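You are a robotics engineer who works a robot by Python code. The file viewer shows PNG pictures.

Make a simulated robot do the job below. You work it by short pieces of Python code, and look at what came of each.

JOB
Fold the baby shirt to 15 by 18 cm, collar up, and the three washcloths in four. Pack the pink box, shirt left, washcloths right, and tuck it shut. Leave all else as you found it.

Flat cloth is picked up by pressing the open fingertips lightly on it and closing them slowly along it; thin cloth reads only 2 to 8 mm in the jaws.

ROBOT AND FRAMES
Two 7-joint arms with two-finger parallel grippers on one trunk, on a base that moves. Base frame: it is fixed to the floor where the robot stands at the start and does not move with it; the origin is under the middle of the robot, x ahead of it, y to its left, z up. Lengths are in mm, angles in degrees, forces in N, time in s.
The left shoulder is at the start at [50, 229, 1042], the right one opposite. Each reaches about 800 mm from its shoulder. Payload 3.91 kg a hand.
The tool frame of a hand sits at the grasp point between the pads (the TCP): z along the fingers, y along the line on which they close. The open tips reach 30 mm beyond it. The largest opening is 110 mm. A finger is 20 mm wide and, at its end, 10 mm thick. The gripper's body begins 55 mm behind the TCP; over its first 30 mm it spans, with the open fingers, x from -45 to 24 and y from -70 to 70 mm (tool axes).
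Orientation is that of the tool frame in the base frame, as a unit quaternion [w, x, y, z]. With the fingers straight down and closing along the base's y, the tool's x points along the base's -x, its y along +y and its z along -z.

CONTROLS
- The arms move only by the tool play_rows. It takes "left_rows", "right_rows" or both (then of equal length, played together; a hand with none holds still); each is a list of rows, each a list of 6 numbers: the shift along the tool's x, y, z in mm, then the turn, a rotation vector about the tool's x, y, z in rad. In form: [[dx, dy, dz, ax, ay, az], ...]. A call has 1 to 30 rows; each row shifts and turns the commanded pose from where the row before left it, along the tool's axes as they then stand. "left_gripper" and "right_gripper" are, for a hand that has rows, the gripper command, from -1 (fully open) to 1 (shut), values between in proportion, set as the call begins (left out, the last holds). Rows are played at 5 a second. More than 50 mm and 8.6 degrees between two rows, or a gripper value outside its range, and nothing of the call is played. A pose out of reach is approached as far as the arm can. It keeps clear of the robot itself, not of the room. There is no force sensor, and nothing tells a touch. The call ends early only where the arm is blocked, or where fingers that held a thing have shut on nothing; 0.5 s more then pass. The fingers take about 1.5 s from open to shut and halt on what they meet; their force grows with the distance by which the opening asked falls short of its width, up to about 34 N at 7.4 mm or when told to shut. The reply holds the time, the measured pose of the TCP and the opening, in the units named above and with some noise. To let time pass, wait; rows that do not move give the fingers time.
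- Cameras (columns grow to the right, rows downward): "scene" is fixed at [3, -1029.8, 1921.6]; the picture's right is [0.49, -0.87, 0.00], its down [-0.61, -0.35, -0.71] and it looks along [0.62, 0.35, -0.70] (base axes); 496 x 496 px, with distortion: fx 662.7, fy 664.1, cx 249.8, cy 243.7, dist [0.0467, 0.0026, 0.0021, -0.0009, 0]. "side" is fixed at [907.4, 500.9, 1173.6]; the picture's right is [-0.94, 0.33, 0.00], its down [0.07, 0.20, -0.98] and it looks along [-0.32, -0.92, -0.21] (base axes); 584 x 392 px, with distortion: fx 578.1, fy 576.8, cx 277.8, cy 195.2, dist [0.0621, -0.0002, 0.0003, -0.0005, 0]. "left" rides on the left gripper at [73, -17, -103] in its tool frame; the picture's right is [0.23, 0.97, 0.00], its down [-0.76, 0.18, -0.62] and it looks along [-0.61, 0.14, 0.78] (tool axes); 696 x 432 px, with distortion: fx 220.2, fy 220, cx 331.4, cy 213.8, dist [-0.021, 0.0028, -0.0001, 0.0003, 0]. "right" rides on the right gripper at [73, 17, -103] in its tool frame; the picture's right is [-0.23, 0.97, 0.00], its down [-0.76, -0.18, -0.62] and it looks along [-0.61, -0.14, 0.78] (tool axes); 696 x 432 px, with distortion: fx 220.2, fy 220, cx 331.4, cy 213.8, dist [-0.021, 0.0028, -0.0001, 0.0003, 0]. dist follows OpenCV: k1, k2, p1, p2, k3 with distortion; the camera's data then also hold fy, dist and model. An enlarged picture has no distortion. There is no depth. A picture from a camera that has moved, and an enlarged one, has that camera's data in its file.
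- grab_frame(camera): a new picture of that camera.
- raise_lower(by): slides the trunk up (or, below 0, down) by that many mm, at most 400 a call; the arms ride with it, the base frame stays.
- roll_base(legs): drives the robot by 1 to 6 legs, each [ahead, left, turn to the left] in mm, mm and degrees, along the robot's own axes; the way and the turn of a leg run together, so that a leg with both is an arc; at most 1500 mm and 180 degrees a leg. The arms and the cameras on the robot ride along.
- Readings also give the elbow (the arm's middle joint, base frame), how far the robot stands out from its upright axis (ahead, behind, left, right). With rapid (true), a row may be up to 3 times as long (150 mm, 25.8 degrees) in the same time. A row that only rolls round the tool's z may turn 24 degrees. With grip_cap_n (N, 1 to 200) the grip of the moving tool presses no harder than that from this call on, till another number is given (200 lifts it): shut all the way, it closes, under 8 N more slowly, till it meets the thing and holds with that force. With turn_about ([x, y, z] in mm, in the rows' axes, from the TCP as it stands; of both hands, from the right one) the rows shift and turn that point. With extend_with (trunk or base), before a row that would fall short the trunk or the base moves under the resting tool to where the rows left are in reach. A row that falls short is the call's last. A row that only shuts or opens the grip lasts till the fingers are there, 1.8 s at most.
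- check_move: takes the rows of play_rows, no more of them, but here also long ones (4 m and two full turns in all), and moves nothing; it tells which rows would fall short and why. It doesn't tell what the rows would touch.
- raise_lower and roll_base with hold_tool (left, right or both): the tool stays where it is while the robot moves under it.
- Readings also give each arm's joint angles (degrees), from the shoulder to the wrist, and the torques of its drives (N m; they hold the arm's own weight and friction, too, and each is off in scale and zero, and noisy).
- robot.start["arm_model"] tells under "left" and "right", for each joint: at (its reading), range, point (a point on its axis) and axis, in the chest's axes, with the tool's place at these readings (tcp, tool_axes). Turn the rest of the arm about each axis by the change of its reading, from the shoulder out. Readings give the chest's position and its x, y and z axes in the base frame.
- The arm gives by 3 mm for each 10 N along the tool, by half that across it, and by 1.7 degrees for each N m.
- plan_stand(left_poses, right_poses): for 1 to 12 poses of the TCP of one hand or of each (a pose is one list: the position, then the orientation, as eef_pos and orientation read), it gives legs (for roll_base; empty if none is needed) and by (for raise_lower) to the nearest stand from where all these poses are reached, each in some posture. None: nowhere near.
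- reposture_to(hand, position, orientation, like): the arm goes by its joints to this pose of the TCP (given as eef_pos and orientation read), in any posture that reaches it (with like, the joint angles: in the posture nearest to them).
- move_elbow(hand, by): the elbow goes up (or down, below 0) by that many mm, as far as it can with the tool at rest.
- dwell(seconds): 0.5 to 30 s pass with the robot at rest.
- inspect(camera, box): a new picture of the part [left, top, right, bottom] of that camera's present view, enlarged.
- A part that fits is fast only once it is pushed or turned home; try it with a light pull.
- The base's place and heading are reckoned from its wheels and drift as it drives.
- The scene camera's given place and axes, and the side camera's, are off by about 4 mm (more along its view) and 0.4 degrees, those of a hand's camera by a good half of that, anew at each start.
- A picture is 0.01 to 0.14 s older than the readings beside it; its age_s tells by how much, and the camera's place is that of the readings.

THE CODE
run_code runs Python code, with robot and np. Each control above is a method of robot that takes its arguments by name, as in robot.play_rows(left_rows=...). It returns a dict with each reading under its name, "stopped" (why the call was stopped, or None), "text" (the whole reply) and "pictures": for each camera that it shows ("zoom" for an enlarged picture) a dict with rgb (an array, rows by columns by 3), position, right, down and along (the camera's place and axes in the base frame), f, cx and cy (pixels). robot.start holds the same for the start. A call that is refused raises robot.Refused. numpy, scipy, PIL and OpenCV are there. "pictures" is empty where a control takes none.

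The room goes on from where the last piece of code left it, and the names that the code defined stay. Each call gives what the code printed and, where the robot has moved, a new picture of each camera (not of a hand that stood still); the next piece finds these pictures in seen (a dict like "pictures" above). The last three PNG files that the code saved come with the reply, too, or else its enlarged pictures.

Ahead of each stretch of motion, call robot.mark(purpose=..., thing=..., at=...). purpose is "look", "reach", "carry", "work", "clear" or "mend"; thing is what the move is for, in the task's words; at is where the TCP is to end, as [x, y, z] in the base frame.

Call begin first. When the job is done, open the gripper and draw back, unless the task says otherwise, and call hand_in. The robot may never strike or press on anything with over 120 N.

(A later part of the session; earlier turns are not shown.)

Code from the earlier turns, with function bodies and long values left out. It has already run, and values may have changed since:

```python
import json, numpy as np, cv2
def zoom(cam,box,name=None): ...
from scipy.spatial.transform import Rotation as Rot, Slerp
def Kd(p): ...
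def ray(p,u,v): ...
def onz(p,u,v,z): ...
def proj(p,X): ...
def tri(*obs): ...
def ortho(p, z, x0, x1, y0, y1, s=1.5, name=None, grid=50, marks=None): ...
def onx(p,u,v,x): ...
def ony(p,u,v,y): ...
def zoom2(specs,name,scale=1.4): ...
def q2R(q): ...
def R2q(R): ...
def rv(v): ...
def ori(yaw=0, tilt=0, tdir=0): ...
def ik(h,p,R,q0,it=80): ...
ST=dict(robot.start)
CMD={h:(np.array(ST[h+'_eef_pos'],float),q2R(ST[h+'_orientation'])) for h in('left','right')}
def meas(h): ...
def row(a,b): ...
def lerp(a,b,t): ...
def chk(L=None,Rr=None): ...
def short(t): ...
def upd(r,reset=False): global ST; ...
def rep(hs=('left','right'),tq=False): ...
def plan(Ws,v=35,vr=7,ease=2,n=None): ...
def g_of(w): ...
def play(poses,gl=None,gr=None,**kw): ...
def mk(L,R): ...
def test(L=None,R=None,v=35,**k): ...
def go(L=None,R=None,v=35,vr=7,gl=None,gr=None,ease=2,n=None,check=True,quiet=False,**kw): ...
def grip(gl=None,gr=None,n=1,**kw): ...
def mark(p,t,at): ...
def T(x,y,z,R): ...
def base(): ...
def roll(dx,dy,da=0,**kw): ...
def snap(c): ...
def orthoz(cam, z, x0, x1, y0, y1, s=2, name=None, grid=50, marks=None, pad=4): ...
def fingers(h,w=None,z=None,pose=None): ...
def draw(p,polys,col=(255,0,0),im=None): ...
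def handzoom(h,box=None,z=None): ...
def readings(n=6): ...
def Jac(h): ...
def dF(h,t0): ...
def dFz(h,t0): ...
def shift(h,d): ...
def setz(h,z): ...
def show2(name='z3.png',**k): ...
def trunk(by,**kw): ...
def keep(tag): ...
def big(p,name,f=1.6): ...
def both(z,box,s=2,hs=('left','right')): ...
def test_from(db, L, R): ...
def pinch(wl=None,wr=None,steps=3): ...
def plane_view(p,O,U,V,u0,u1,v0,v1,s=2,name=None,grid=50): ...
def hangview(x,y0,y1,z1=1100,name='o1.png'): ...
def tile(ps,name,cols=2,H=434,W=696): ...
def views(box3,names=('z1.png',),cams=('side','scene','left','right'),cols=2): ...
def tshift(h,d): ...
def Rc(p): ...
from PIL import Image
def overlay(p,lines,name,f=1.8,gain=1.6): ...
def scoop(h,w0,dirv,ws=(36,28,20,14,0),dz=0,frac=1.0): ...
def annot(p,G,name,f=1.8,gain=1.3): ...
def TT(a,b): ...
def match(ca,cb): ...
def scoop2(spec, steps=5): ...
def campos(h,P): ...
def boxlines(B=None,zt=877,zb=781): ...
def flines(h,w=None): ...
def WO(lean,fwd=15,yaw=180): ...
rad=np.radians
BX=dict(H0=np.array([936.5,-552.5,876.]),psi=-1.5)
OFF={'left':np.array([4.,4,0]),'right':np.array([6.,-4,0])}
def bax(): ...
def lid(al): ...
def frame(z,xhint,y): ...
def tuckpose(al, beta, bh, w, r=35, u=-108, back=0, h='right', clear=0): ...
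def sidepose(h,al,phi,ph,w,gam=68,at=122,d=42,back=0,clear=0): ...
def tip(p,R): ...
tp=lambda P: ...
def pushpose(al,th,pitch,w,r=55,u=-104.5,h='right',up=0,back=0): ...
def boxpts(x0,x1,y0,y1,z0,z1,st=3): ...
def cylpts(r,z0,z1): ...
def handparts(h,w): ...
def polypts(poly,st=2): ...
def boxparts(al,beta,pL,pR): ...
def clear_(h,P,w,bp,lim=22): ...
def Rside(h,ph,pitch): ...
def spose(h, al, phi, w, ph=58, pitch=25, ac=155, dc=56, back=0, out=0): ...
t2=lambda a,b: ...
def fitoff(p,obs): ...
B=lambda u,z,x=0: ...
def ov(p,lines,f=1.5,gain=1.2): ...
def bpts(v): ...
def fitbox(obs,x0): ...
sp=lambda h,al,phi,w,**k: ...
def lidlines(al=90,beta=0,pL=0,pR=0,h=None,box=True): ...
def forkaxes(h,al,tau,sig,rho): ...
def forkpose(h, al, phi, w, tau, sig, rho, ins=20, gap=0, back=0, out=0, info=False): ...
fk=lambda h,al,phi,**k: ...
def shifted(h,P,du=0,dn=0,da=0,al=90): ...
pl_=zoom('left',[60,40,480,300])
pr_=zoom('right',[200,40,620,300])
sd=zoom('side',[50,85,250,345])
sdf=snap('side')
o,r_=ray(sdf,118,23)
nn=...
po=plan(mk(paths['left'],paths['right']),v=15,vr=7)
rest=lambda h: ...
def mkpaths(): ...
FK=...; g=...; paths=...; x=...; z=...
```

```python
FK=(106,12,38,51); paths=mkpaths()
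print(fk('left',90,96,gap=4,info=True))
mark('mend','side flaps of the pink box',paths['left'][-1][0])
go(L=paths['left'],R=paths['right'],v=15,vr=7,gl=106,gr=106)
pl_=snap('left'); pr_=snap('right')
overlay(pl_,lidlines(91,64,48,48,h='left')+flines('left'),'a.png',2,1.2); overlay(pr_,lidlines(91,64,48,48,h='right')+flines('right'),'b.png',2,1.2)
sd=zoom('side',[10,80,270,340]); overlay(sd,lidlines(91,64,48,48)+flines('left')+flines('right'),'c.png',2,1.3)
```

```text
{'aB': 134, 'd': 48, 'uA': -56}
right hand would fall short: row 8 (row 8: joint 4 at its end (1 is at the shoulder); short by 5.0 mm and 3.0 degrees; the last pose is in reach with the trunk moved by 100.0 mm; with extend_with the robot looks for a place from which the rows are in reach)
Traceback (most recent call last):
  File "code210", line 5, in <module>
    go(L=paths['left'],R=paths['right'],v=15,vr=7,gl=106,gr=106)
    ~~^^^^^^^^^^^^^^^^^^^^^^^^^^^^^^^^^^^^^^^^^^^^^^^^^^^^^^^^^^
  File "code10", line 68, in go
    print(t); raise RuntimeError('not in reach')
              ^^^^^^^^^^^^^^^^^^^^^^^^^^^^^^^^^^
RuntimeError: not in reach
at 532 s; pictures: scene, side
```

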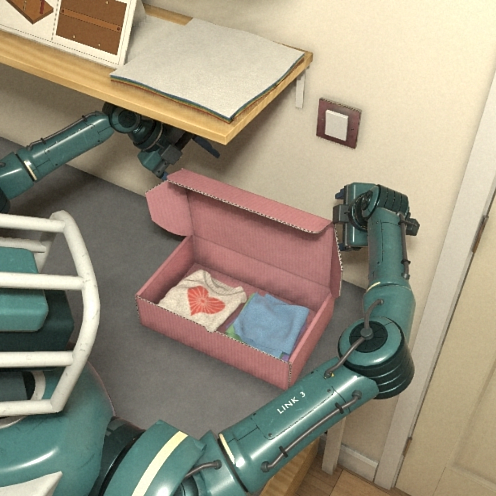

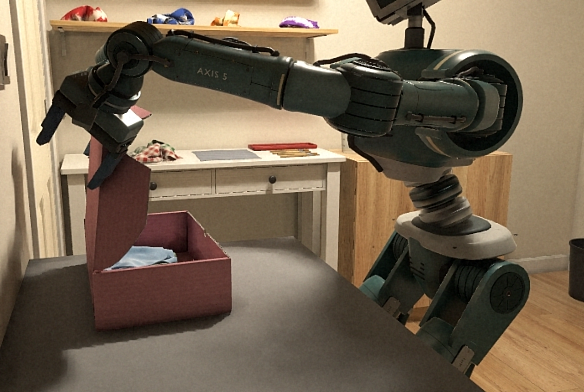

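```python
WF=106
def fk2(h,al,phi,tau=12,rho=51,sig=38,out=0,aB=134,d=48,w=None,back=0):
    w=w or WF
    u,n,a,x,g,z,R_=forkaxes(h,al,tau,sig,rho)
    f=np.cos(rad(phi))*u-np.sin(rad(phi))*n; gn=np.cos(rad(phi))*n+np.sin(rad(phi))*u
    Bc=167*u+aB*a+d*f+(1.5+out)*gn
    return T(*(BX['H0']+OFF[h]+Bc+w/2*g+10*x-back*z),R_)
paths={}
for h in('left','right'):
    P0=fk2(h,91,48,tau=22,rho=51,out=9); c=CMD[h]
    sl=Slerp([0,1],Rot.from_matrix([c[1],P0[1]]))
    paths[h]=[T(*tp(shifted(h,c,36,-4,1)),sl(0.2).as_matrix()),T(*tp(shifted(h,P0,10,3,0)),sl(0.7).as_matrix()),P0]
u,n,a,x,g,z,R_=forkaxes('left',90,22,38,51); print('pad',-g@nn(48),'tip',-z@nn(48))
seq=[(91,48,22,2),(91,60,20,0),(91,72,17,0),(91,84,14,0),(90.5,96,12,0)]
for al,p,t_,o in seq: print(p,clear_('left',fk2('left',al,p,tau=t_,out=o),WF,boxparts(al,64,p,p),lim=16))
po=plan(mk(paths['left'],paths['right']),v=15,vr=7)
print([clear_('left',P,100,boxparts(91,64,48,48),lim=14) for P in po['left']])
full=lambda h:paths[h]+[fk2(h,al,p,tau=t_,out=o) for al,p,t_,o in seq]
print(test(L=paths['left'],R=paths['right'],v=15)); print(test(L=full('left'),R=full('right'),v=10))
```

```text
pad 0.18459743369785267 tip 0.26000228337230374
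48 {'f+/lid': 6.6, 'f+/tuck': 6.2, 'f-/sL': 2.1, 'xmax': 939}
60 {'f+/lid': 1.7, 'f+/tuck': 1.3, 'f-/sL': 0.3, 'xmax': 936}
72 {'f+/lid': 0.6, 'f+/tuck': 0.1, 'f-/sL': 0.3, 'xmax': 937}
84 {'f+/lid': 1.1, 'f+/tuck': 1.0, 'f-/sL': 0.3, 'xmax': 941}
96 {'f+/lid': 3.1, 'f+/tuck': 2.8, 'f-/sL': 0.3, 'body/tuck': 9.6, 'xmax': 942}
[{'f-/lid': 10.7, 'f-/sL': -1.4, 'body/tuck': 13.2, 'xmax': 964}, {'f-/sL': 4.8, 'xmax': 963}, {'f-/sL': 13.8, 'xmax': 960}, {'xmax': 956}, {'f-/sL': 13.9, 'xmax': 943}, {'f-/sL': 12.7, 'xmax': 934}, {'f+/lid': 11.1, 'f+/tuck': 10.7, 'f-/sL': 10.6, 'xmax': 940}, {'f+/lid': 9.1, 'f+/tuck': 8.7, 'f-/sL': 8.5, 'xmax': 943}]
every row is in reach
every row is in reach
at 532 s; pictures: scene, side
```

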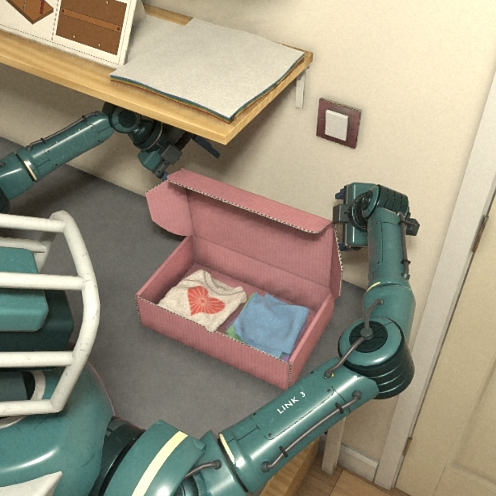

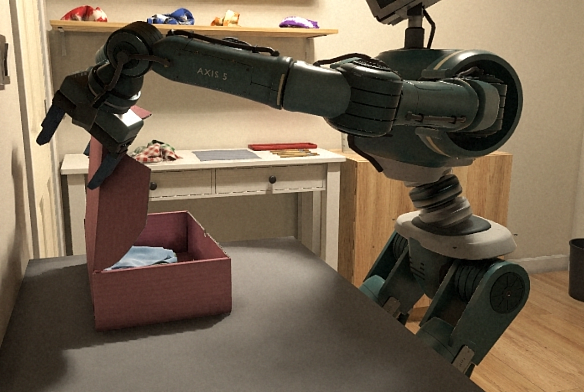

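```python
mark('mend','side flaps of the pink box',paths['left'][-1][0])
go(L=paths['left'],R=paths['right'],v=15,vr=7,gl=WF,gr=WF)
pl_=snap('left'); pr_=snap('right')
overlay(pl_,lidlines(91,64,48,48,h='left')+flines('left'),'a.png',2,1.2); overlay(pr_,lidlines(91,64,48,48,h='right')+flines('right'),'b.png',2,1.2)
sd=zoom('side',[10,80,270,340]); overlay(sd,lidlines(91,64,48,48)+flines('left')+flines('right'),'c.png',2,1.3)
```

```text
left t 534.4 tcp [ 884.5 -353.7 1063.4] tip [ 893.4 -372.  1041.4] err [-1.   0.   0.1] 0.3 w 105.6 elb [ 546. -161. 1134.] q [  92   33  -75   53  112  -73 -129] 
right t 534.4 tcp [ 899.2 -754.2 1066.7] tip [ 907.3 -735.4 1044.7] err [-0.7 -0.3  0.4] 0.4 w 106.4 elb [ 551. -911. 1180.] q [ 104   30 -104   42  140  -71 -144]
at 534 s; pictures: scene, right, left, side, a.png, b.png, c.png
```

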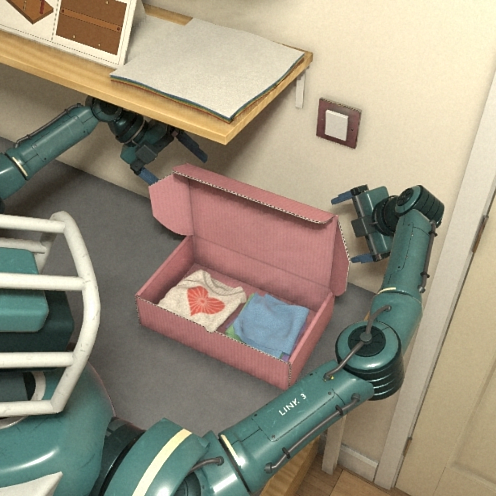

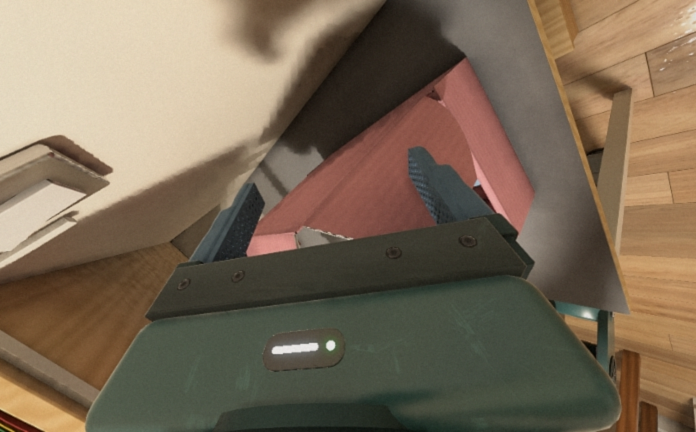

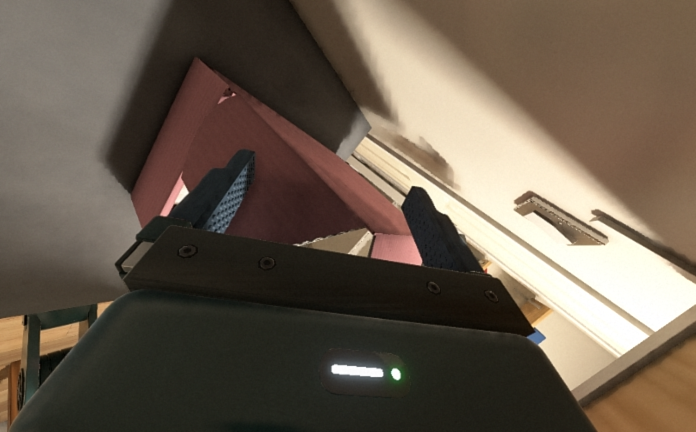

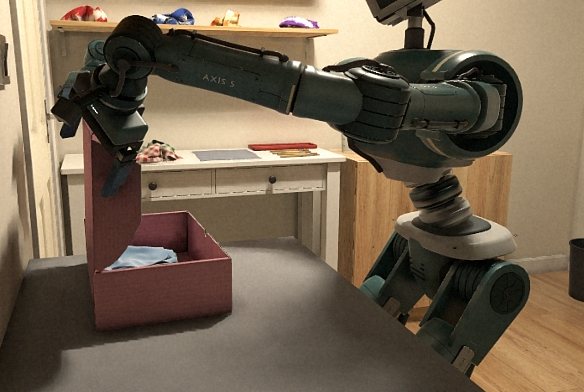

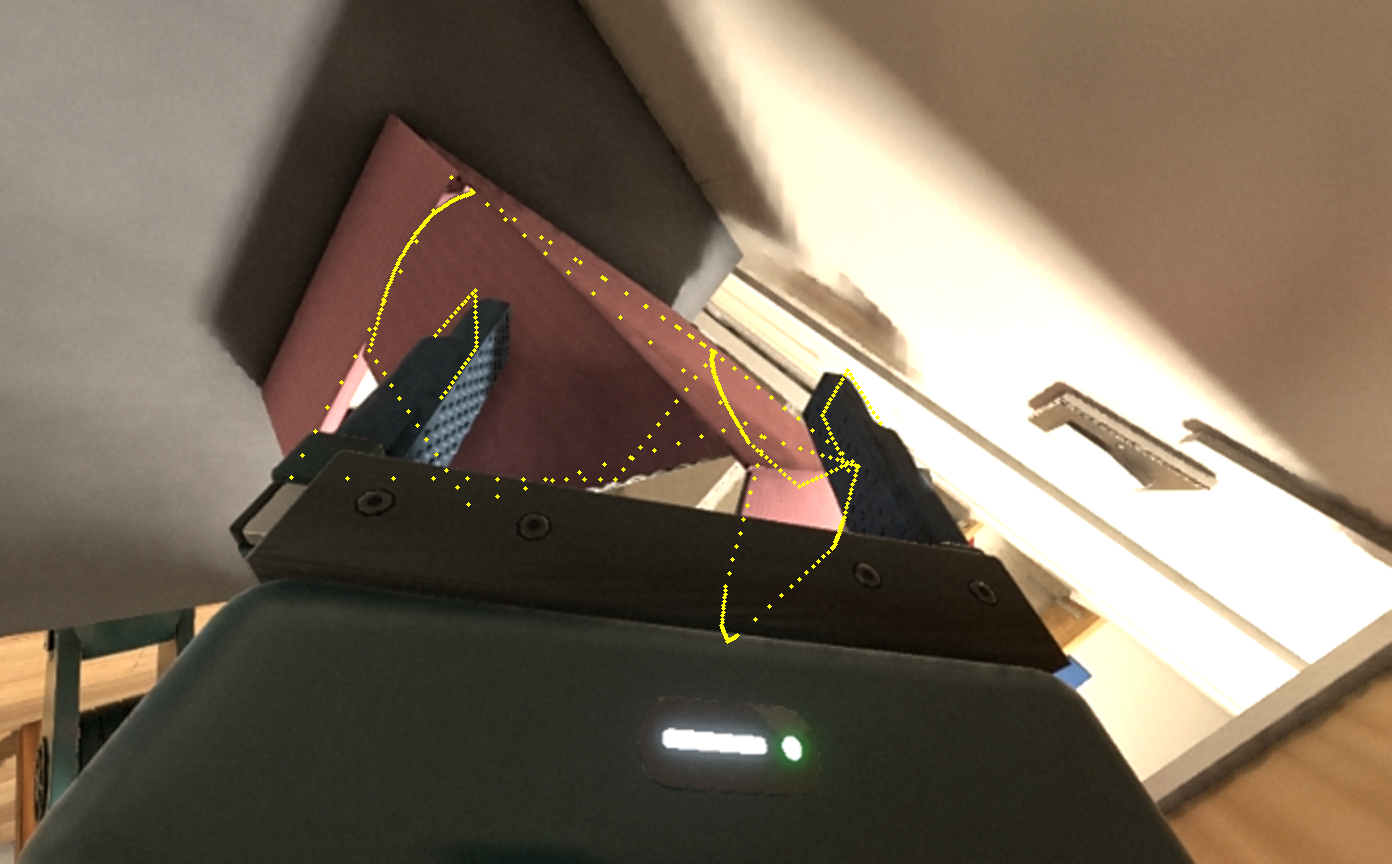

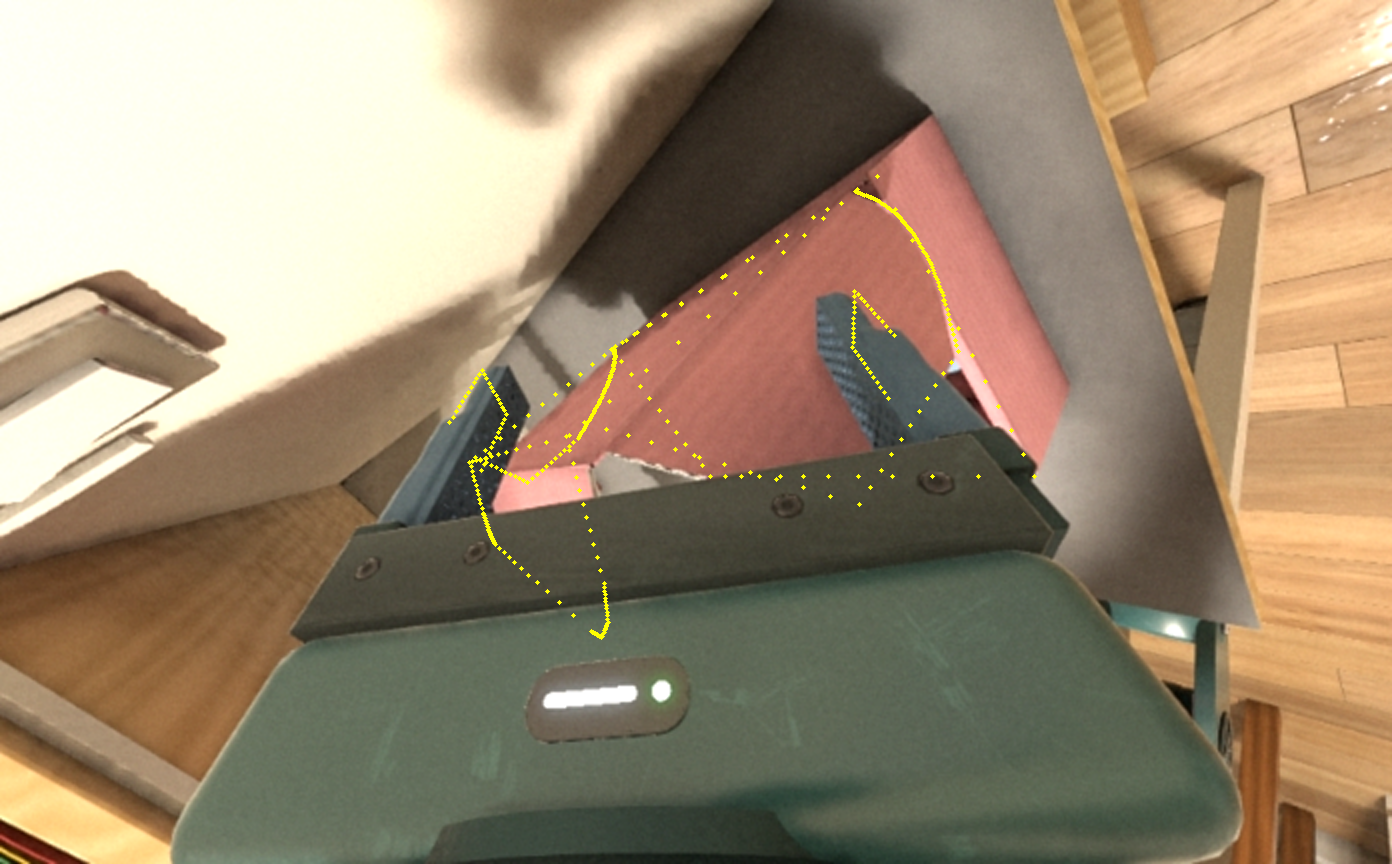

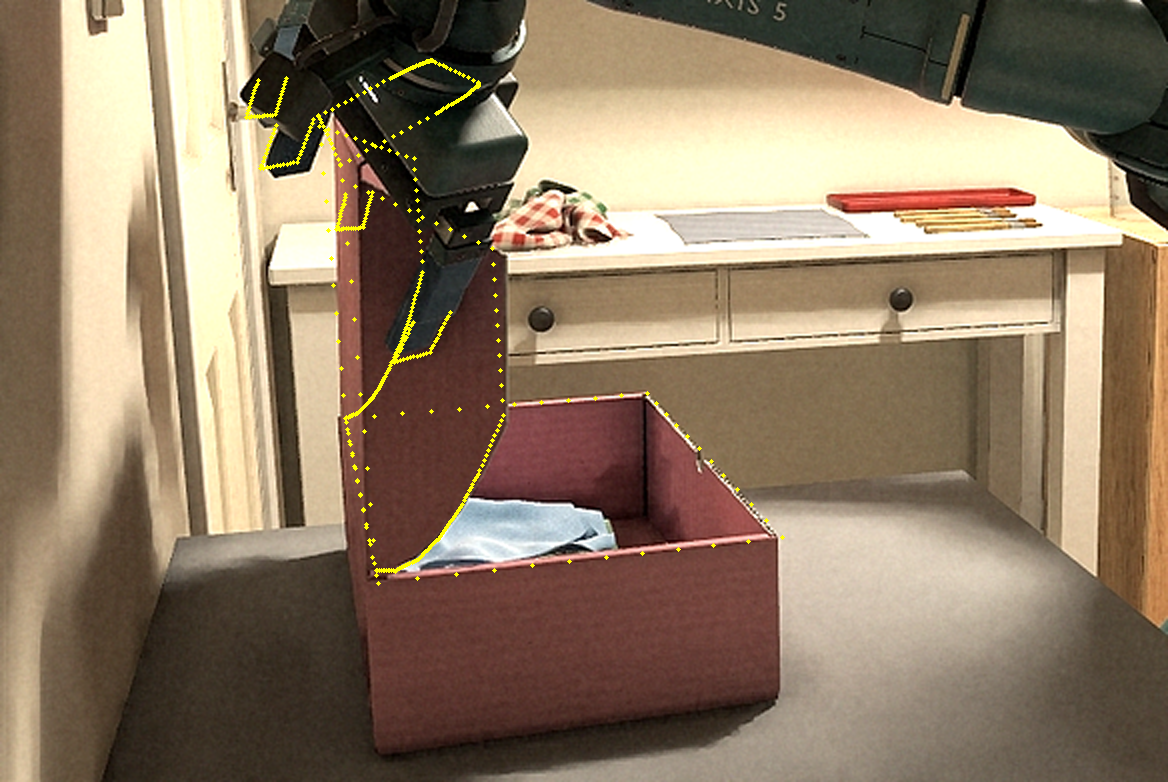

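```python
seq=[(89.3,48,19,1),(89.3,59,16,0),(89,70,13,0)]
for al,p,t_,o in seq: print(p,clear_('left',fk2('left',al,p,tau=t_,out=o),WF,boxparts(al,64,p,p),lim=16))
mark('work','side flaps of the pink box',fk2('left',89,96)[0])
go(L=[fk2('left',al,p,tau=t_,out=o) for al,p,t_,o in seq],R=[fk2('right',al,p,tau=t_,out=o) for al,p,t_,o in seq],v=7,ease=1)
sc=zoom('scene',[125,130,395,400]); overlay(sc,lidlines(89,64,70,70),'b.png',2,1.0)
sd=zoom('side',[10,80,270,340]); overlay(sd,lidlines(89,64,70,70),'c.png',2,1.3)
```

```text
48 {'f+/lid': 9.1, 'f+/tuck': 8.7, 'f-/sL': 1.2, 'xmax': 937}
59 {'f+/lid': 6.0, 'f+/tuck': 5.8, 'f-/sL': 0.3, 'xmax': 937}
70 {'f+/lid': 5.1, 'f+/tuck': 4.9, 'f-/sL': 0.3, 'xmax': 937}
left t 536.1 tcp [ 871.5 -375.6 1059.2] tip [ 877.6 -393.9 1036.2] err [-0.5  0.4  0.3] 0.3 w 105.7 elb [ 553. -174. 1137.] q [  92   30  -76   52  112  -78 -124] 
right t 536.1 tcp [ 885.4 -732.8 1062.2] tip [ 890.8 -714.3 1039.2] err [-0.2 -0.7  0.3] 0.1 w 106.4 elb [ 556. -900. 1183.] q [ 104   28 -104   42  140  -75 -137]
at 536 s; pictures: scene, right, left, side, b.png, c.png
```

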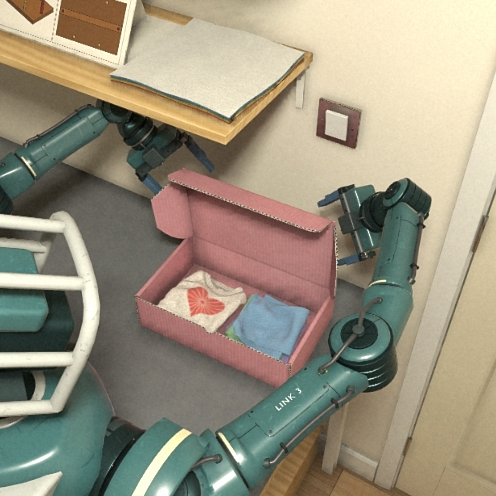

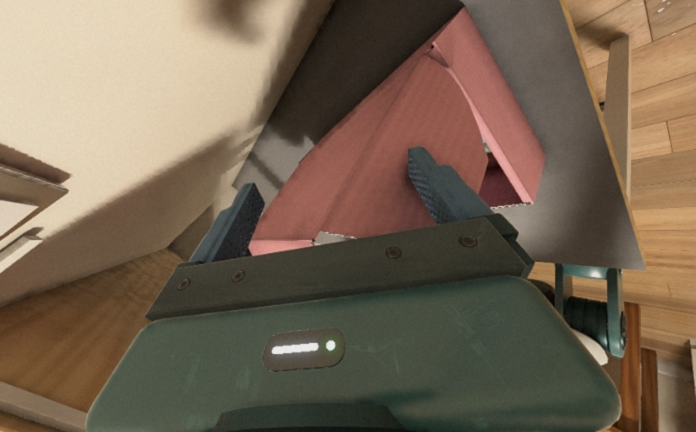

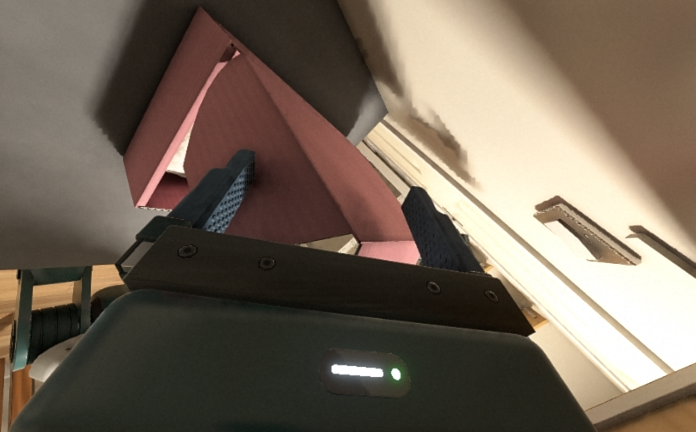

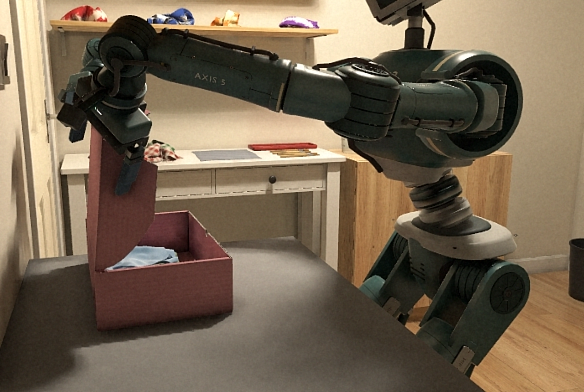

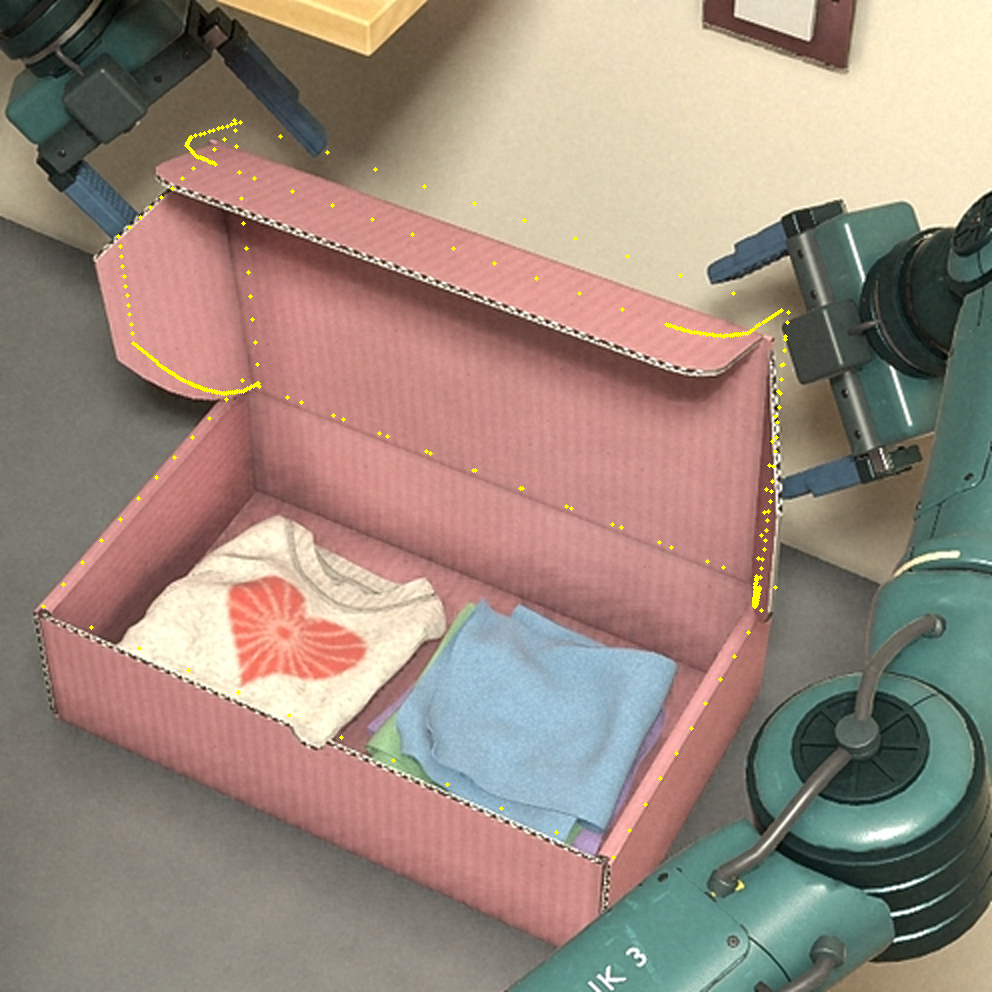

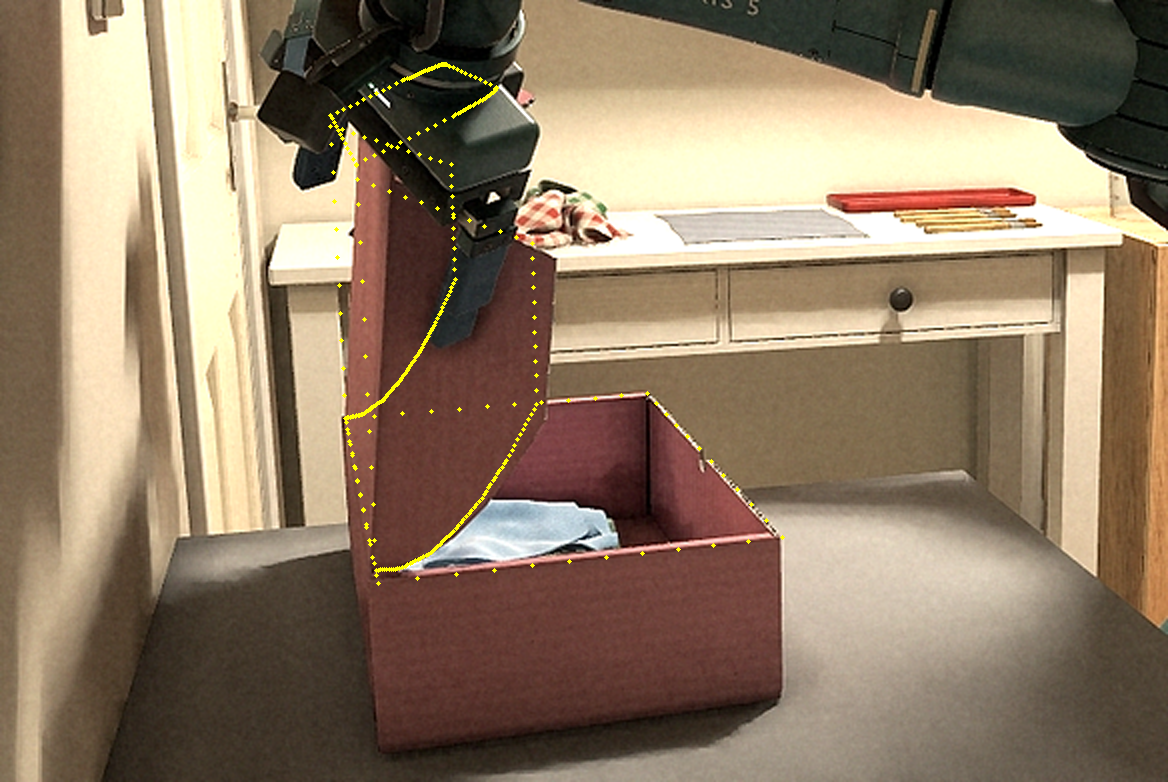

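```python
sc=zoom('scene',[125,140,385,400]); sd=zoom('side',[50,85,250,345])
big(sc,'a.png',2); big(sd,'b.png',2)
z1=zoom('left',[170,100,370,260]); z2=zoom('right',[310,100,510,260])
Image.fromarray(np.hstack([np.clip(z1['rgb']*1.6,0,255).astype(np.uint8),z2['rgb']])).save('c.png'); rep(tq=True)
```

```text
left t 536.1 tcp [ 871.5 -375.6 1059.2] tip [ 877.6 -393.9 1036.2] err [-0.5  0.4  0.3] 0.3 w 105.7 elb [ 553. -174. 1137.] q [  92   30  -76   52  112  -78 -124] [16.33, -0.14, 5.43, 1.12, 0.63, 0.46, 0.09]
right t 536.1 tcp [ 885.4 -732.8 1062.2] tip [ 890.8 -714.3 1039.2] err [-0.2 -0.7  0.3] 0.1 w 106.4 elb [ 556. -900. 1183.] q [ 104   28 -104   42  140  -75 -137] [17.89, -0.84, 4.37, -0.98, 0.55, 0.29, 0.0]
at 536 s; pictures: a.png, b.png, c.png
```

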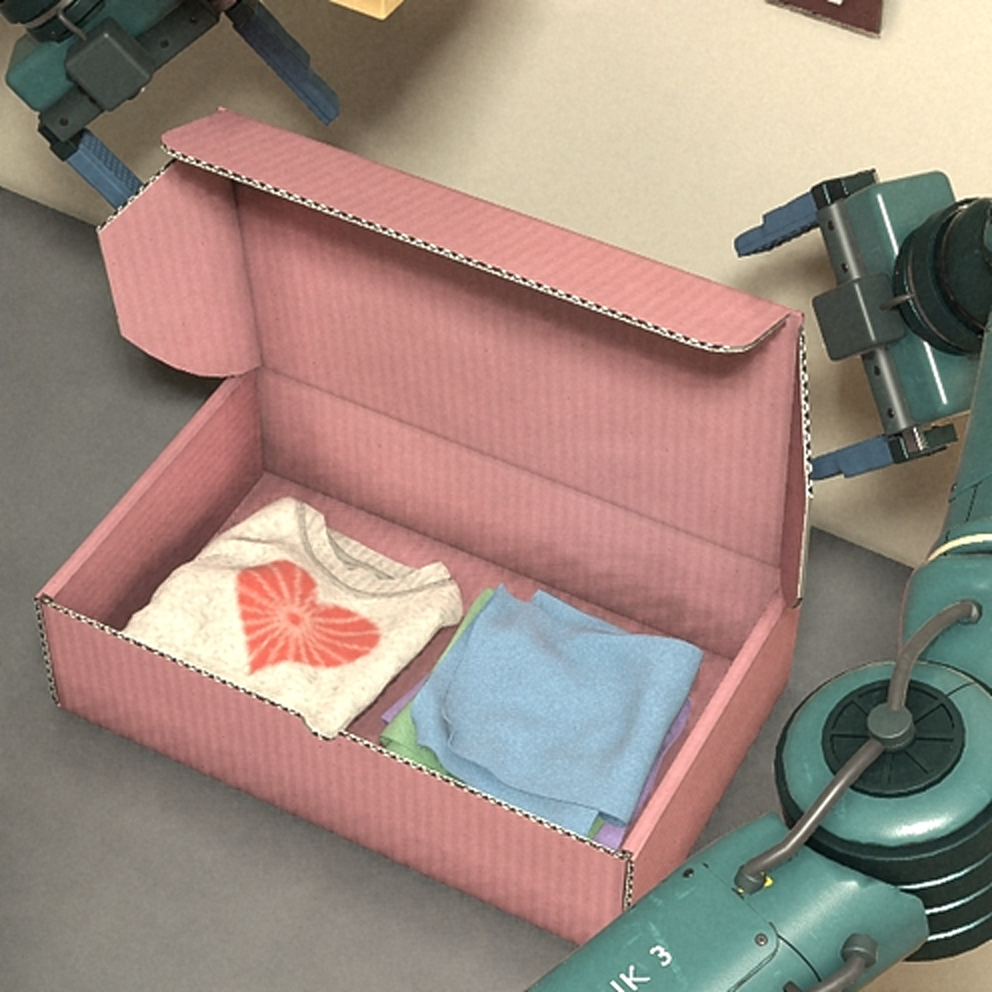

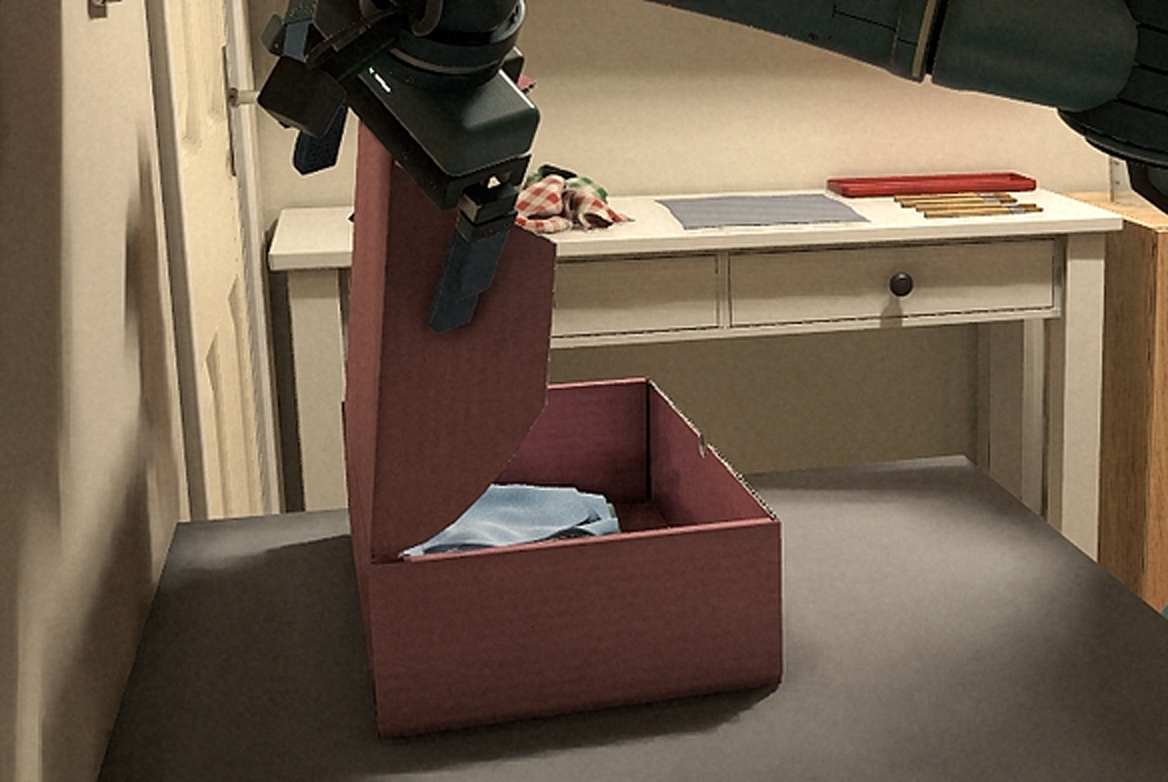

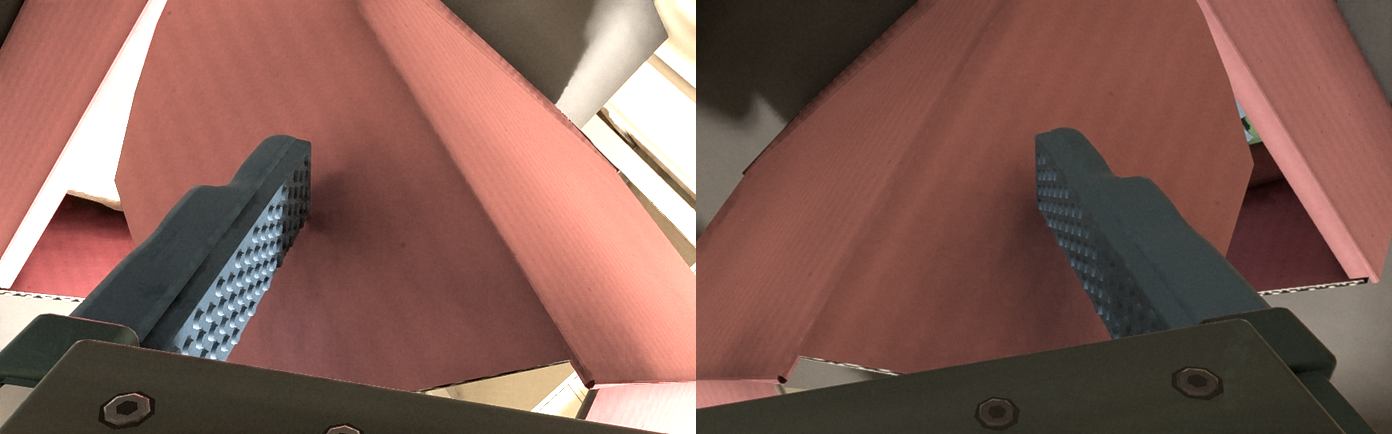

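```python
vs=fitbox([(sc,2,{'FL':(36,598),'FR':(636,854),'BL':(234,371),'FLb':(56,706),'KR':(800,313),'KL':(220,108),'SLt':(97,229),'SLb':(121,335),'SRt':(812,496),'SRb':(799,599)}),
           (sd,2,{'BL':(368,565),'FL':(780,520),'FR':(650,378),'SLt':(555,243),'SLb':(547,404)})],[890,-555,1,83,64,62,62])
BX['H0']=np.array([vs[0],-553.5,876]); BX['psi']=vs[2]
def binfo(h,al,w=None):
    s=1 if h=='left' else -1; ex,ey,ez=bax(); a,n=lid(al); p,R_=meas(h); w=w or ST[h+'_grip_width']
    g=R_[:,1]*np.sign(R_[:,1]@a); C=p+30*R_[:,2]-w/2*g-10*R_[:,0]-OFF[h]-(BX['H0']+s*167*ey); A=C+w*g
    d=np.hypot(C@ey,C@n); ang=np.degrees(np.arctan2(-C@n,s*C@ey)+np.arcsin(1.5/d))
    print(h,'B: a',(C@a).round(1),'d',d.round(1),'phi',ang.round(1),' A tip: u',(s*A@ey).round(1),'n',(A@n).round(1),'a',(A@a).round(1))
binfo('left',vs[3]); binfo('right',vs[3])
```

```text
Hx,Hy,psi,al,beta,pL,pR [ 889.2 -553.     0.9   84.    64.    64.4   62.2] rms 2.81
left B: a 137.6 d 36.5 phi 62.2  A tip: u -46.6 n 27.3 a 196.7
right B: a 137.3 d 36.5 phi 61.2  A tip: u -46.5 n 27.9 a 197.0
at 536 s; pictures: none, as the robot has not moved
```

```python
seq=[(84,74,7.5,36.5),(84,86,7.5,37),(84,98,7.5,38)]
print(tp(fk2('left',84,62.2,tau=8,aB=137.6,d=36.5)).round(1),tp(meas('left')).round(1))
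f_=lambda h:[fk2(h,al,p,tau=t_,aB=137.5,d=d) for al,p,t_,d in seq]
print(clear_('left',f_('left')[-1],WF,boxparts(84,64,98,98),lim=20))
go(L=f_('left'),R=f_('right'),v=6,ease=1); rep(tq=True)
sc=zoom('scene',[125,140,385,400]); overlay(sc,lidlines(84,64,98,98),'b.png',2,1.0)
sd=zoom('side',[50,85,250,345]); overlay(sd,lidlines(84,64,98,98),'c.png',2,1.3)
```

```text
[ 877.5 -393.9 1036.3] [ 877.6 -393.9 1036.2]
{'f+/lid': 18.5, 'f+/tuck': 18.4, 'f-/sL': 0.1, 'body/tuck': 13.9, 'xmax': 932}
left t 537.5 tcp [ 866.1 -396.2 1058.9] tip [ 872.  -414.4 1035.8] err [0.  1.5 0.6] 0.4 w 105.9 elb [ 555. -177. 1136.] q [  92   30  -75   55  111  -76 -120] 
right t 537.5 tcp [ 878.6 -713.5 1061.3] tip [ 883.7 -695.1 1038.2] err [-0.1 -3.   0. ] 0.5 w 106.7 elb [ 555. -901. 1185.] q [ 104   28 -104   46  138  -73 -134] 
left t 537.5 tcp [ 866.1 -396.2 1058.9] tip [ 872.  -414.4 1035.8] err [0.  1.5 0.6] 0.4 w 105.9 elb [ 555. -177. 1136.] q [  92   30  -75   55  111  -76 -120] [16.39, -2.54, 5.65, 1.62, 0.94, 0.7, 0.2]
right t 537.5 tcp [ 878.6 -713.5 1061.3] tip [ 883.7 -695.1 1038.2] err [-0.1 -3.   0. ] 0.5 w 106.7 elb [ 555. -901. 1185.] q [ 104   28 -104   46  138  -73 -134] [17.51, -3.24, 5.87, 0.11, 1.15, 0.38, 0.15]
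at 537 s; pictures: scene, right, left, side, b.png, c.png
```

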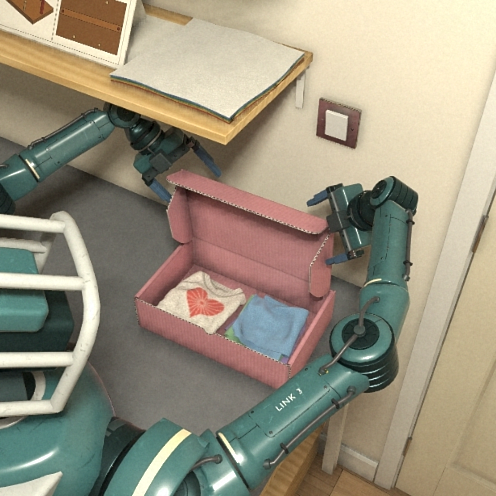

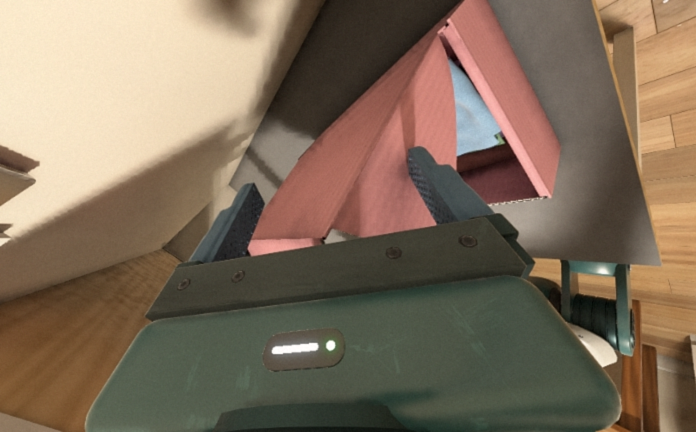

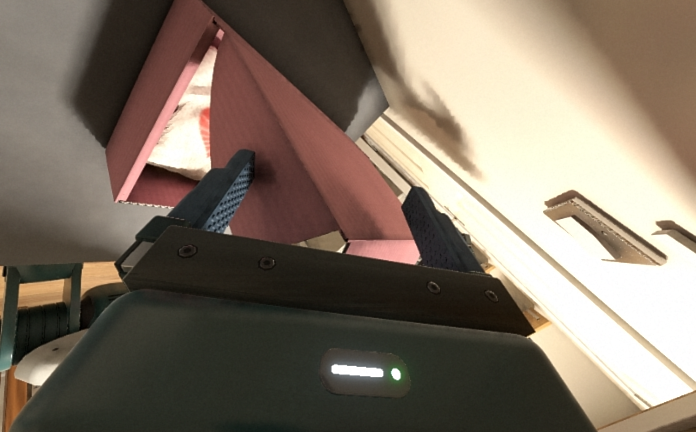

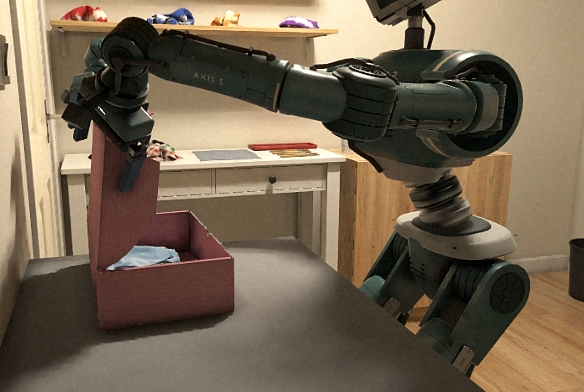

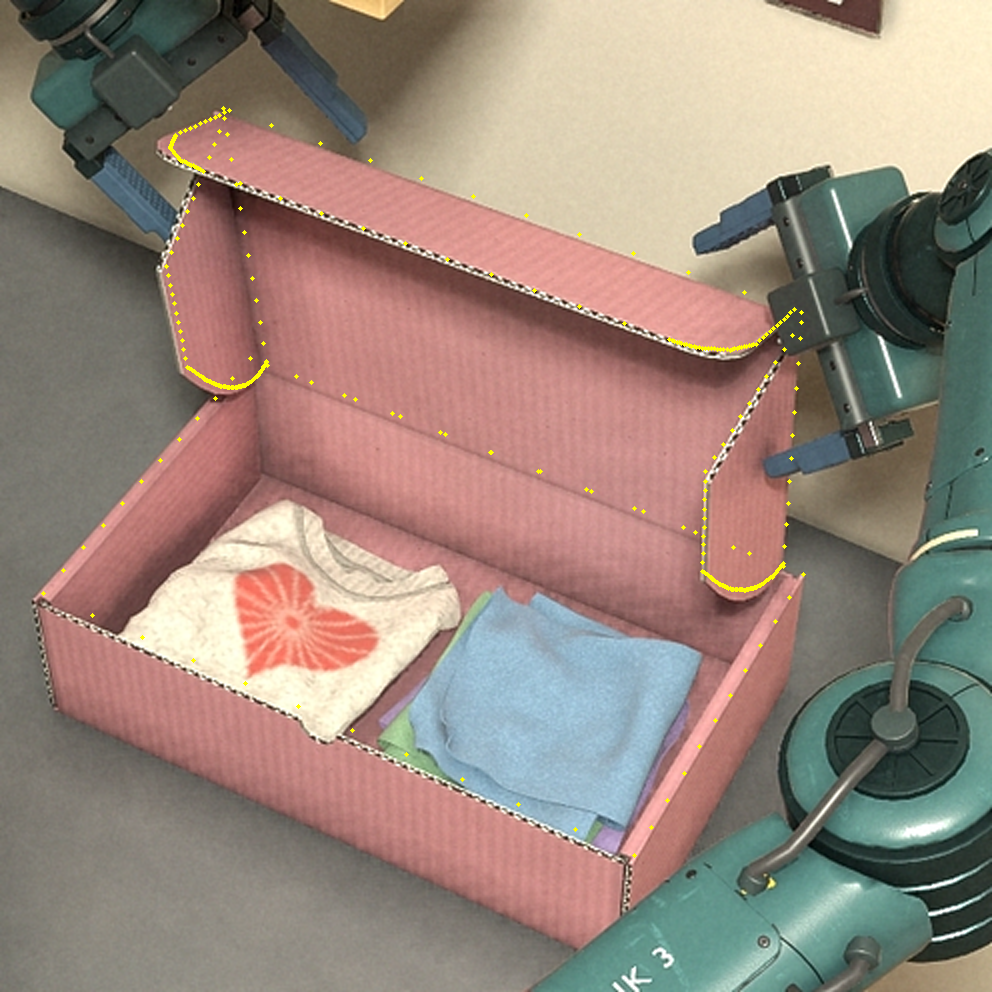

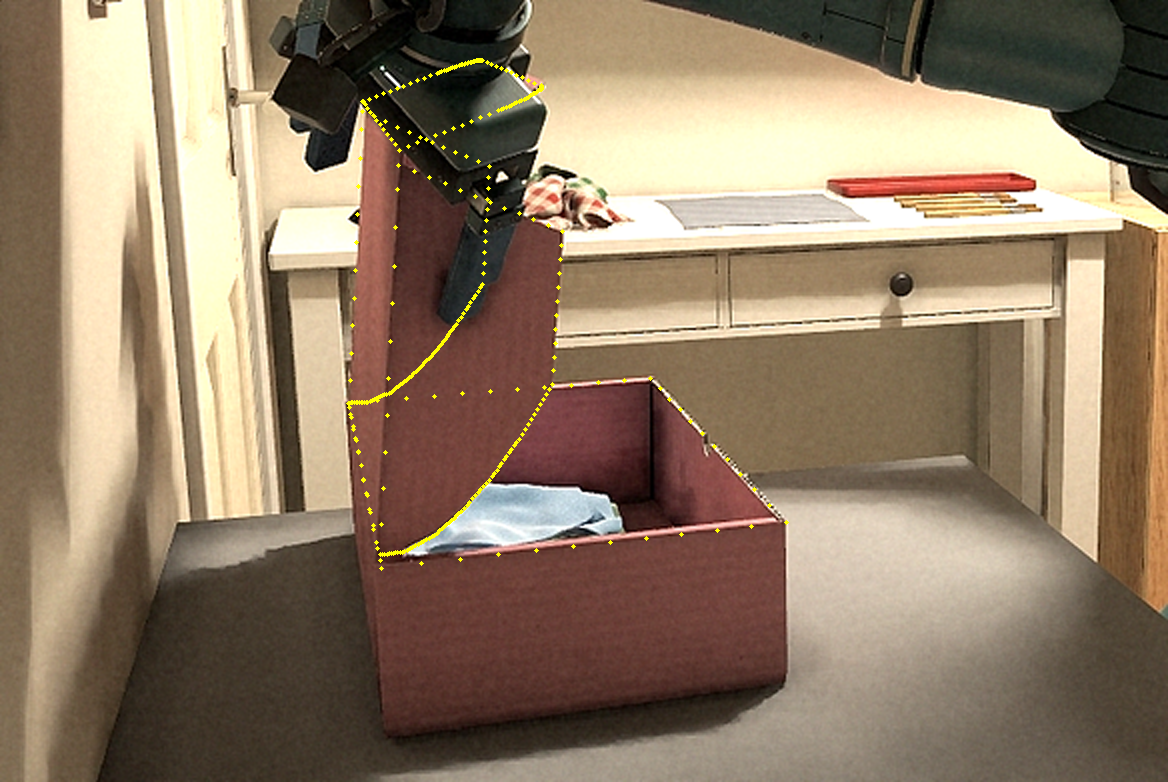

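```python
BX['H0']=np.array([888.5,-553.5,876])
low=lambda h,al,**k:fk2(h,al,99,tau=7.5,aB=137.5,d=38,**k)
print(test(L=[low('left',al) for al in(76,68,60,50,40,30)],R=[low('right',al) for al in(76,68,60,50,40,30)]))
seq=[77,70,63,57]
mark('work','lid of the pink box',low('left',30)[0])
go(L=[low('left',al) for al in seq],R=[low('right',al) for al in seq],v=10,vr=3.5,ease=1); rep(tq=True)
sc=zoom('scene',[110,150,370,410]); overlay(sc,lidlines(62,64,96,96),'b.png',2,1.0)
sd=zoom('side',[60,95,260,345]); overlay(sd,lidlines(62,64,96,96),'c.png',2,1.3)
```

```text
every row is in reach
left t 539.9 tcp [ 783.  -399.4 1028.8] tip [ 798.7 -417.6 1010.8] err [-0.4  0.3  1. ] 0.4 w 106.0 elb [ 473.  -74. 1103.] q [  84   54  -78  104   89  -45 -106] 
right t 539.9 tcp [ 795.1 -712.7 1031. ] tip [ 810.2 -694.  1013. ] err [-0.8 -1.5  0.2] 0.3 w 106.5 elb [  464. -1016.  1178.] q [ 110   55 -112   99  114  -31 -123] 
left t 539.9 tcp [ 783.  -399.4 1028.8] tip [ 798.7 -417.6 1010.8] err [-0.4  0.3  1. ] 0.4 w 106.0 elb [ 473.  -74. 1103.] q [  84   54  -78  104   89  -45 -106] [11.32, 0.16, 6.23, 2.19, 0.26, 0.59, 0.02]
right t 539.9 tcp [ 795.1 -712.7 1031. ] tip [ 810.2 -694.  1013. ] err [-0.8 -1.5  0.2] 0.3 w 106.5 elb [  464. -1016.  1178.] q [ 110   55 -112   99  114  -31 -123] [12.12, -2.17, 7.43, -0.79, 0.42, 0.67, -0.05]
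at 540 s; pictures: scene, right, left, side, b.png, c.png
```

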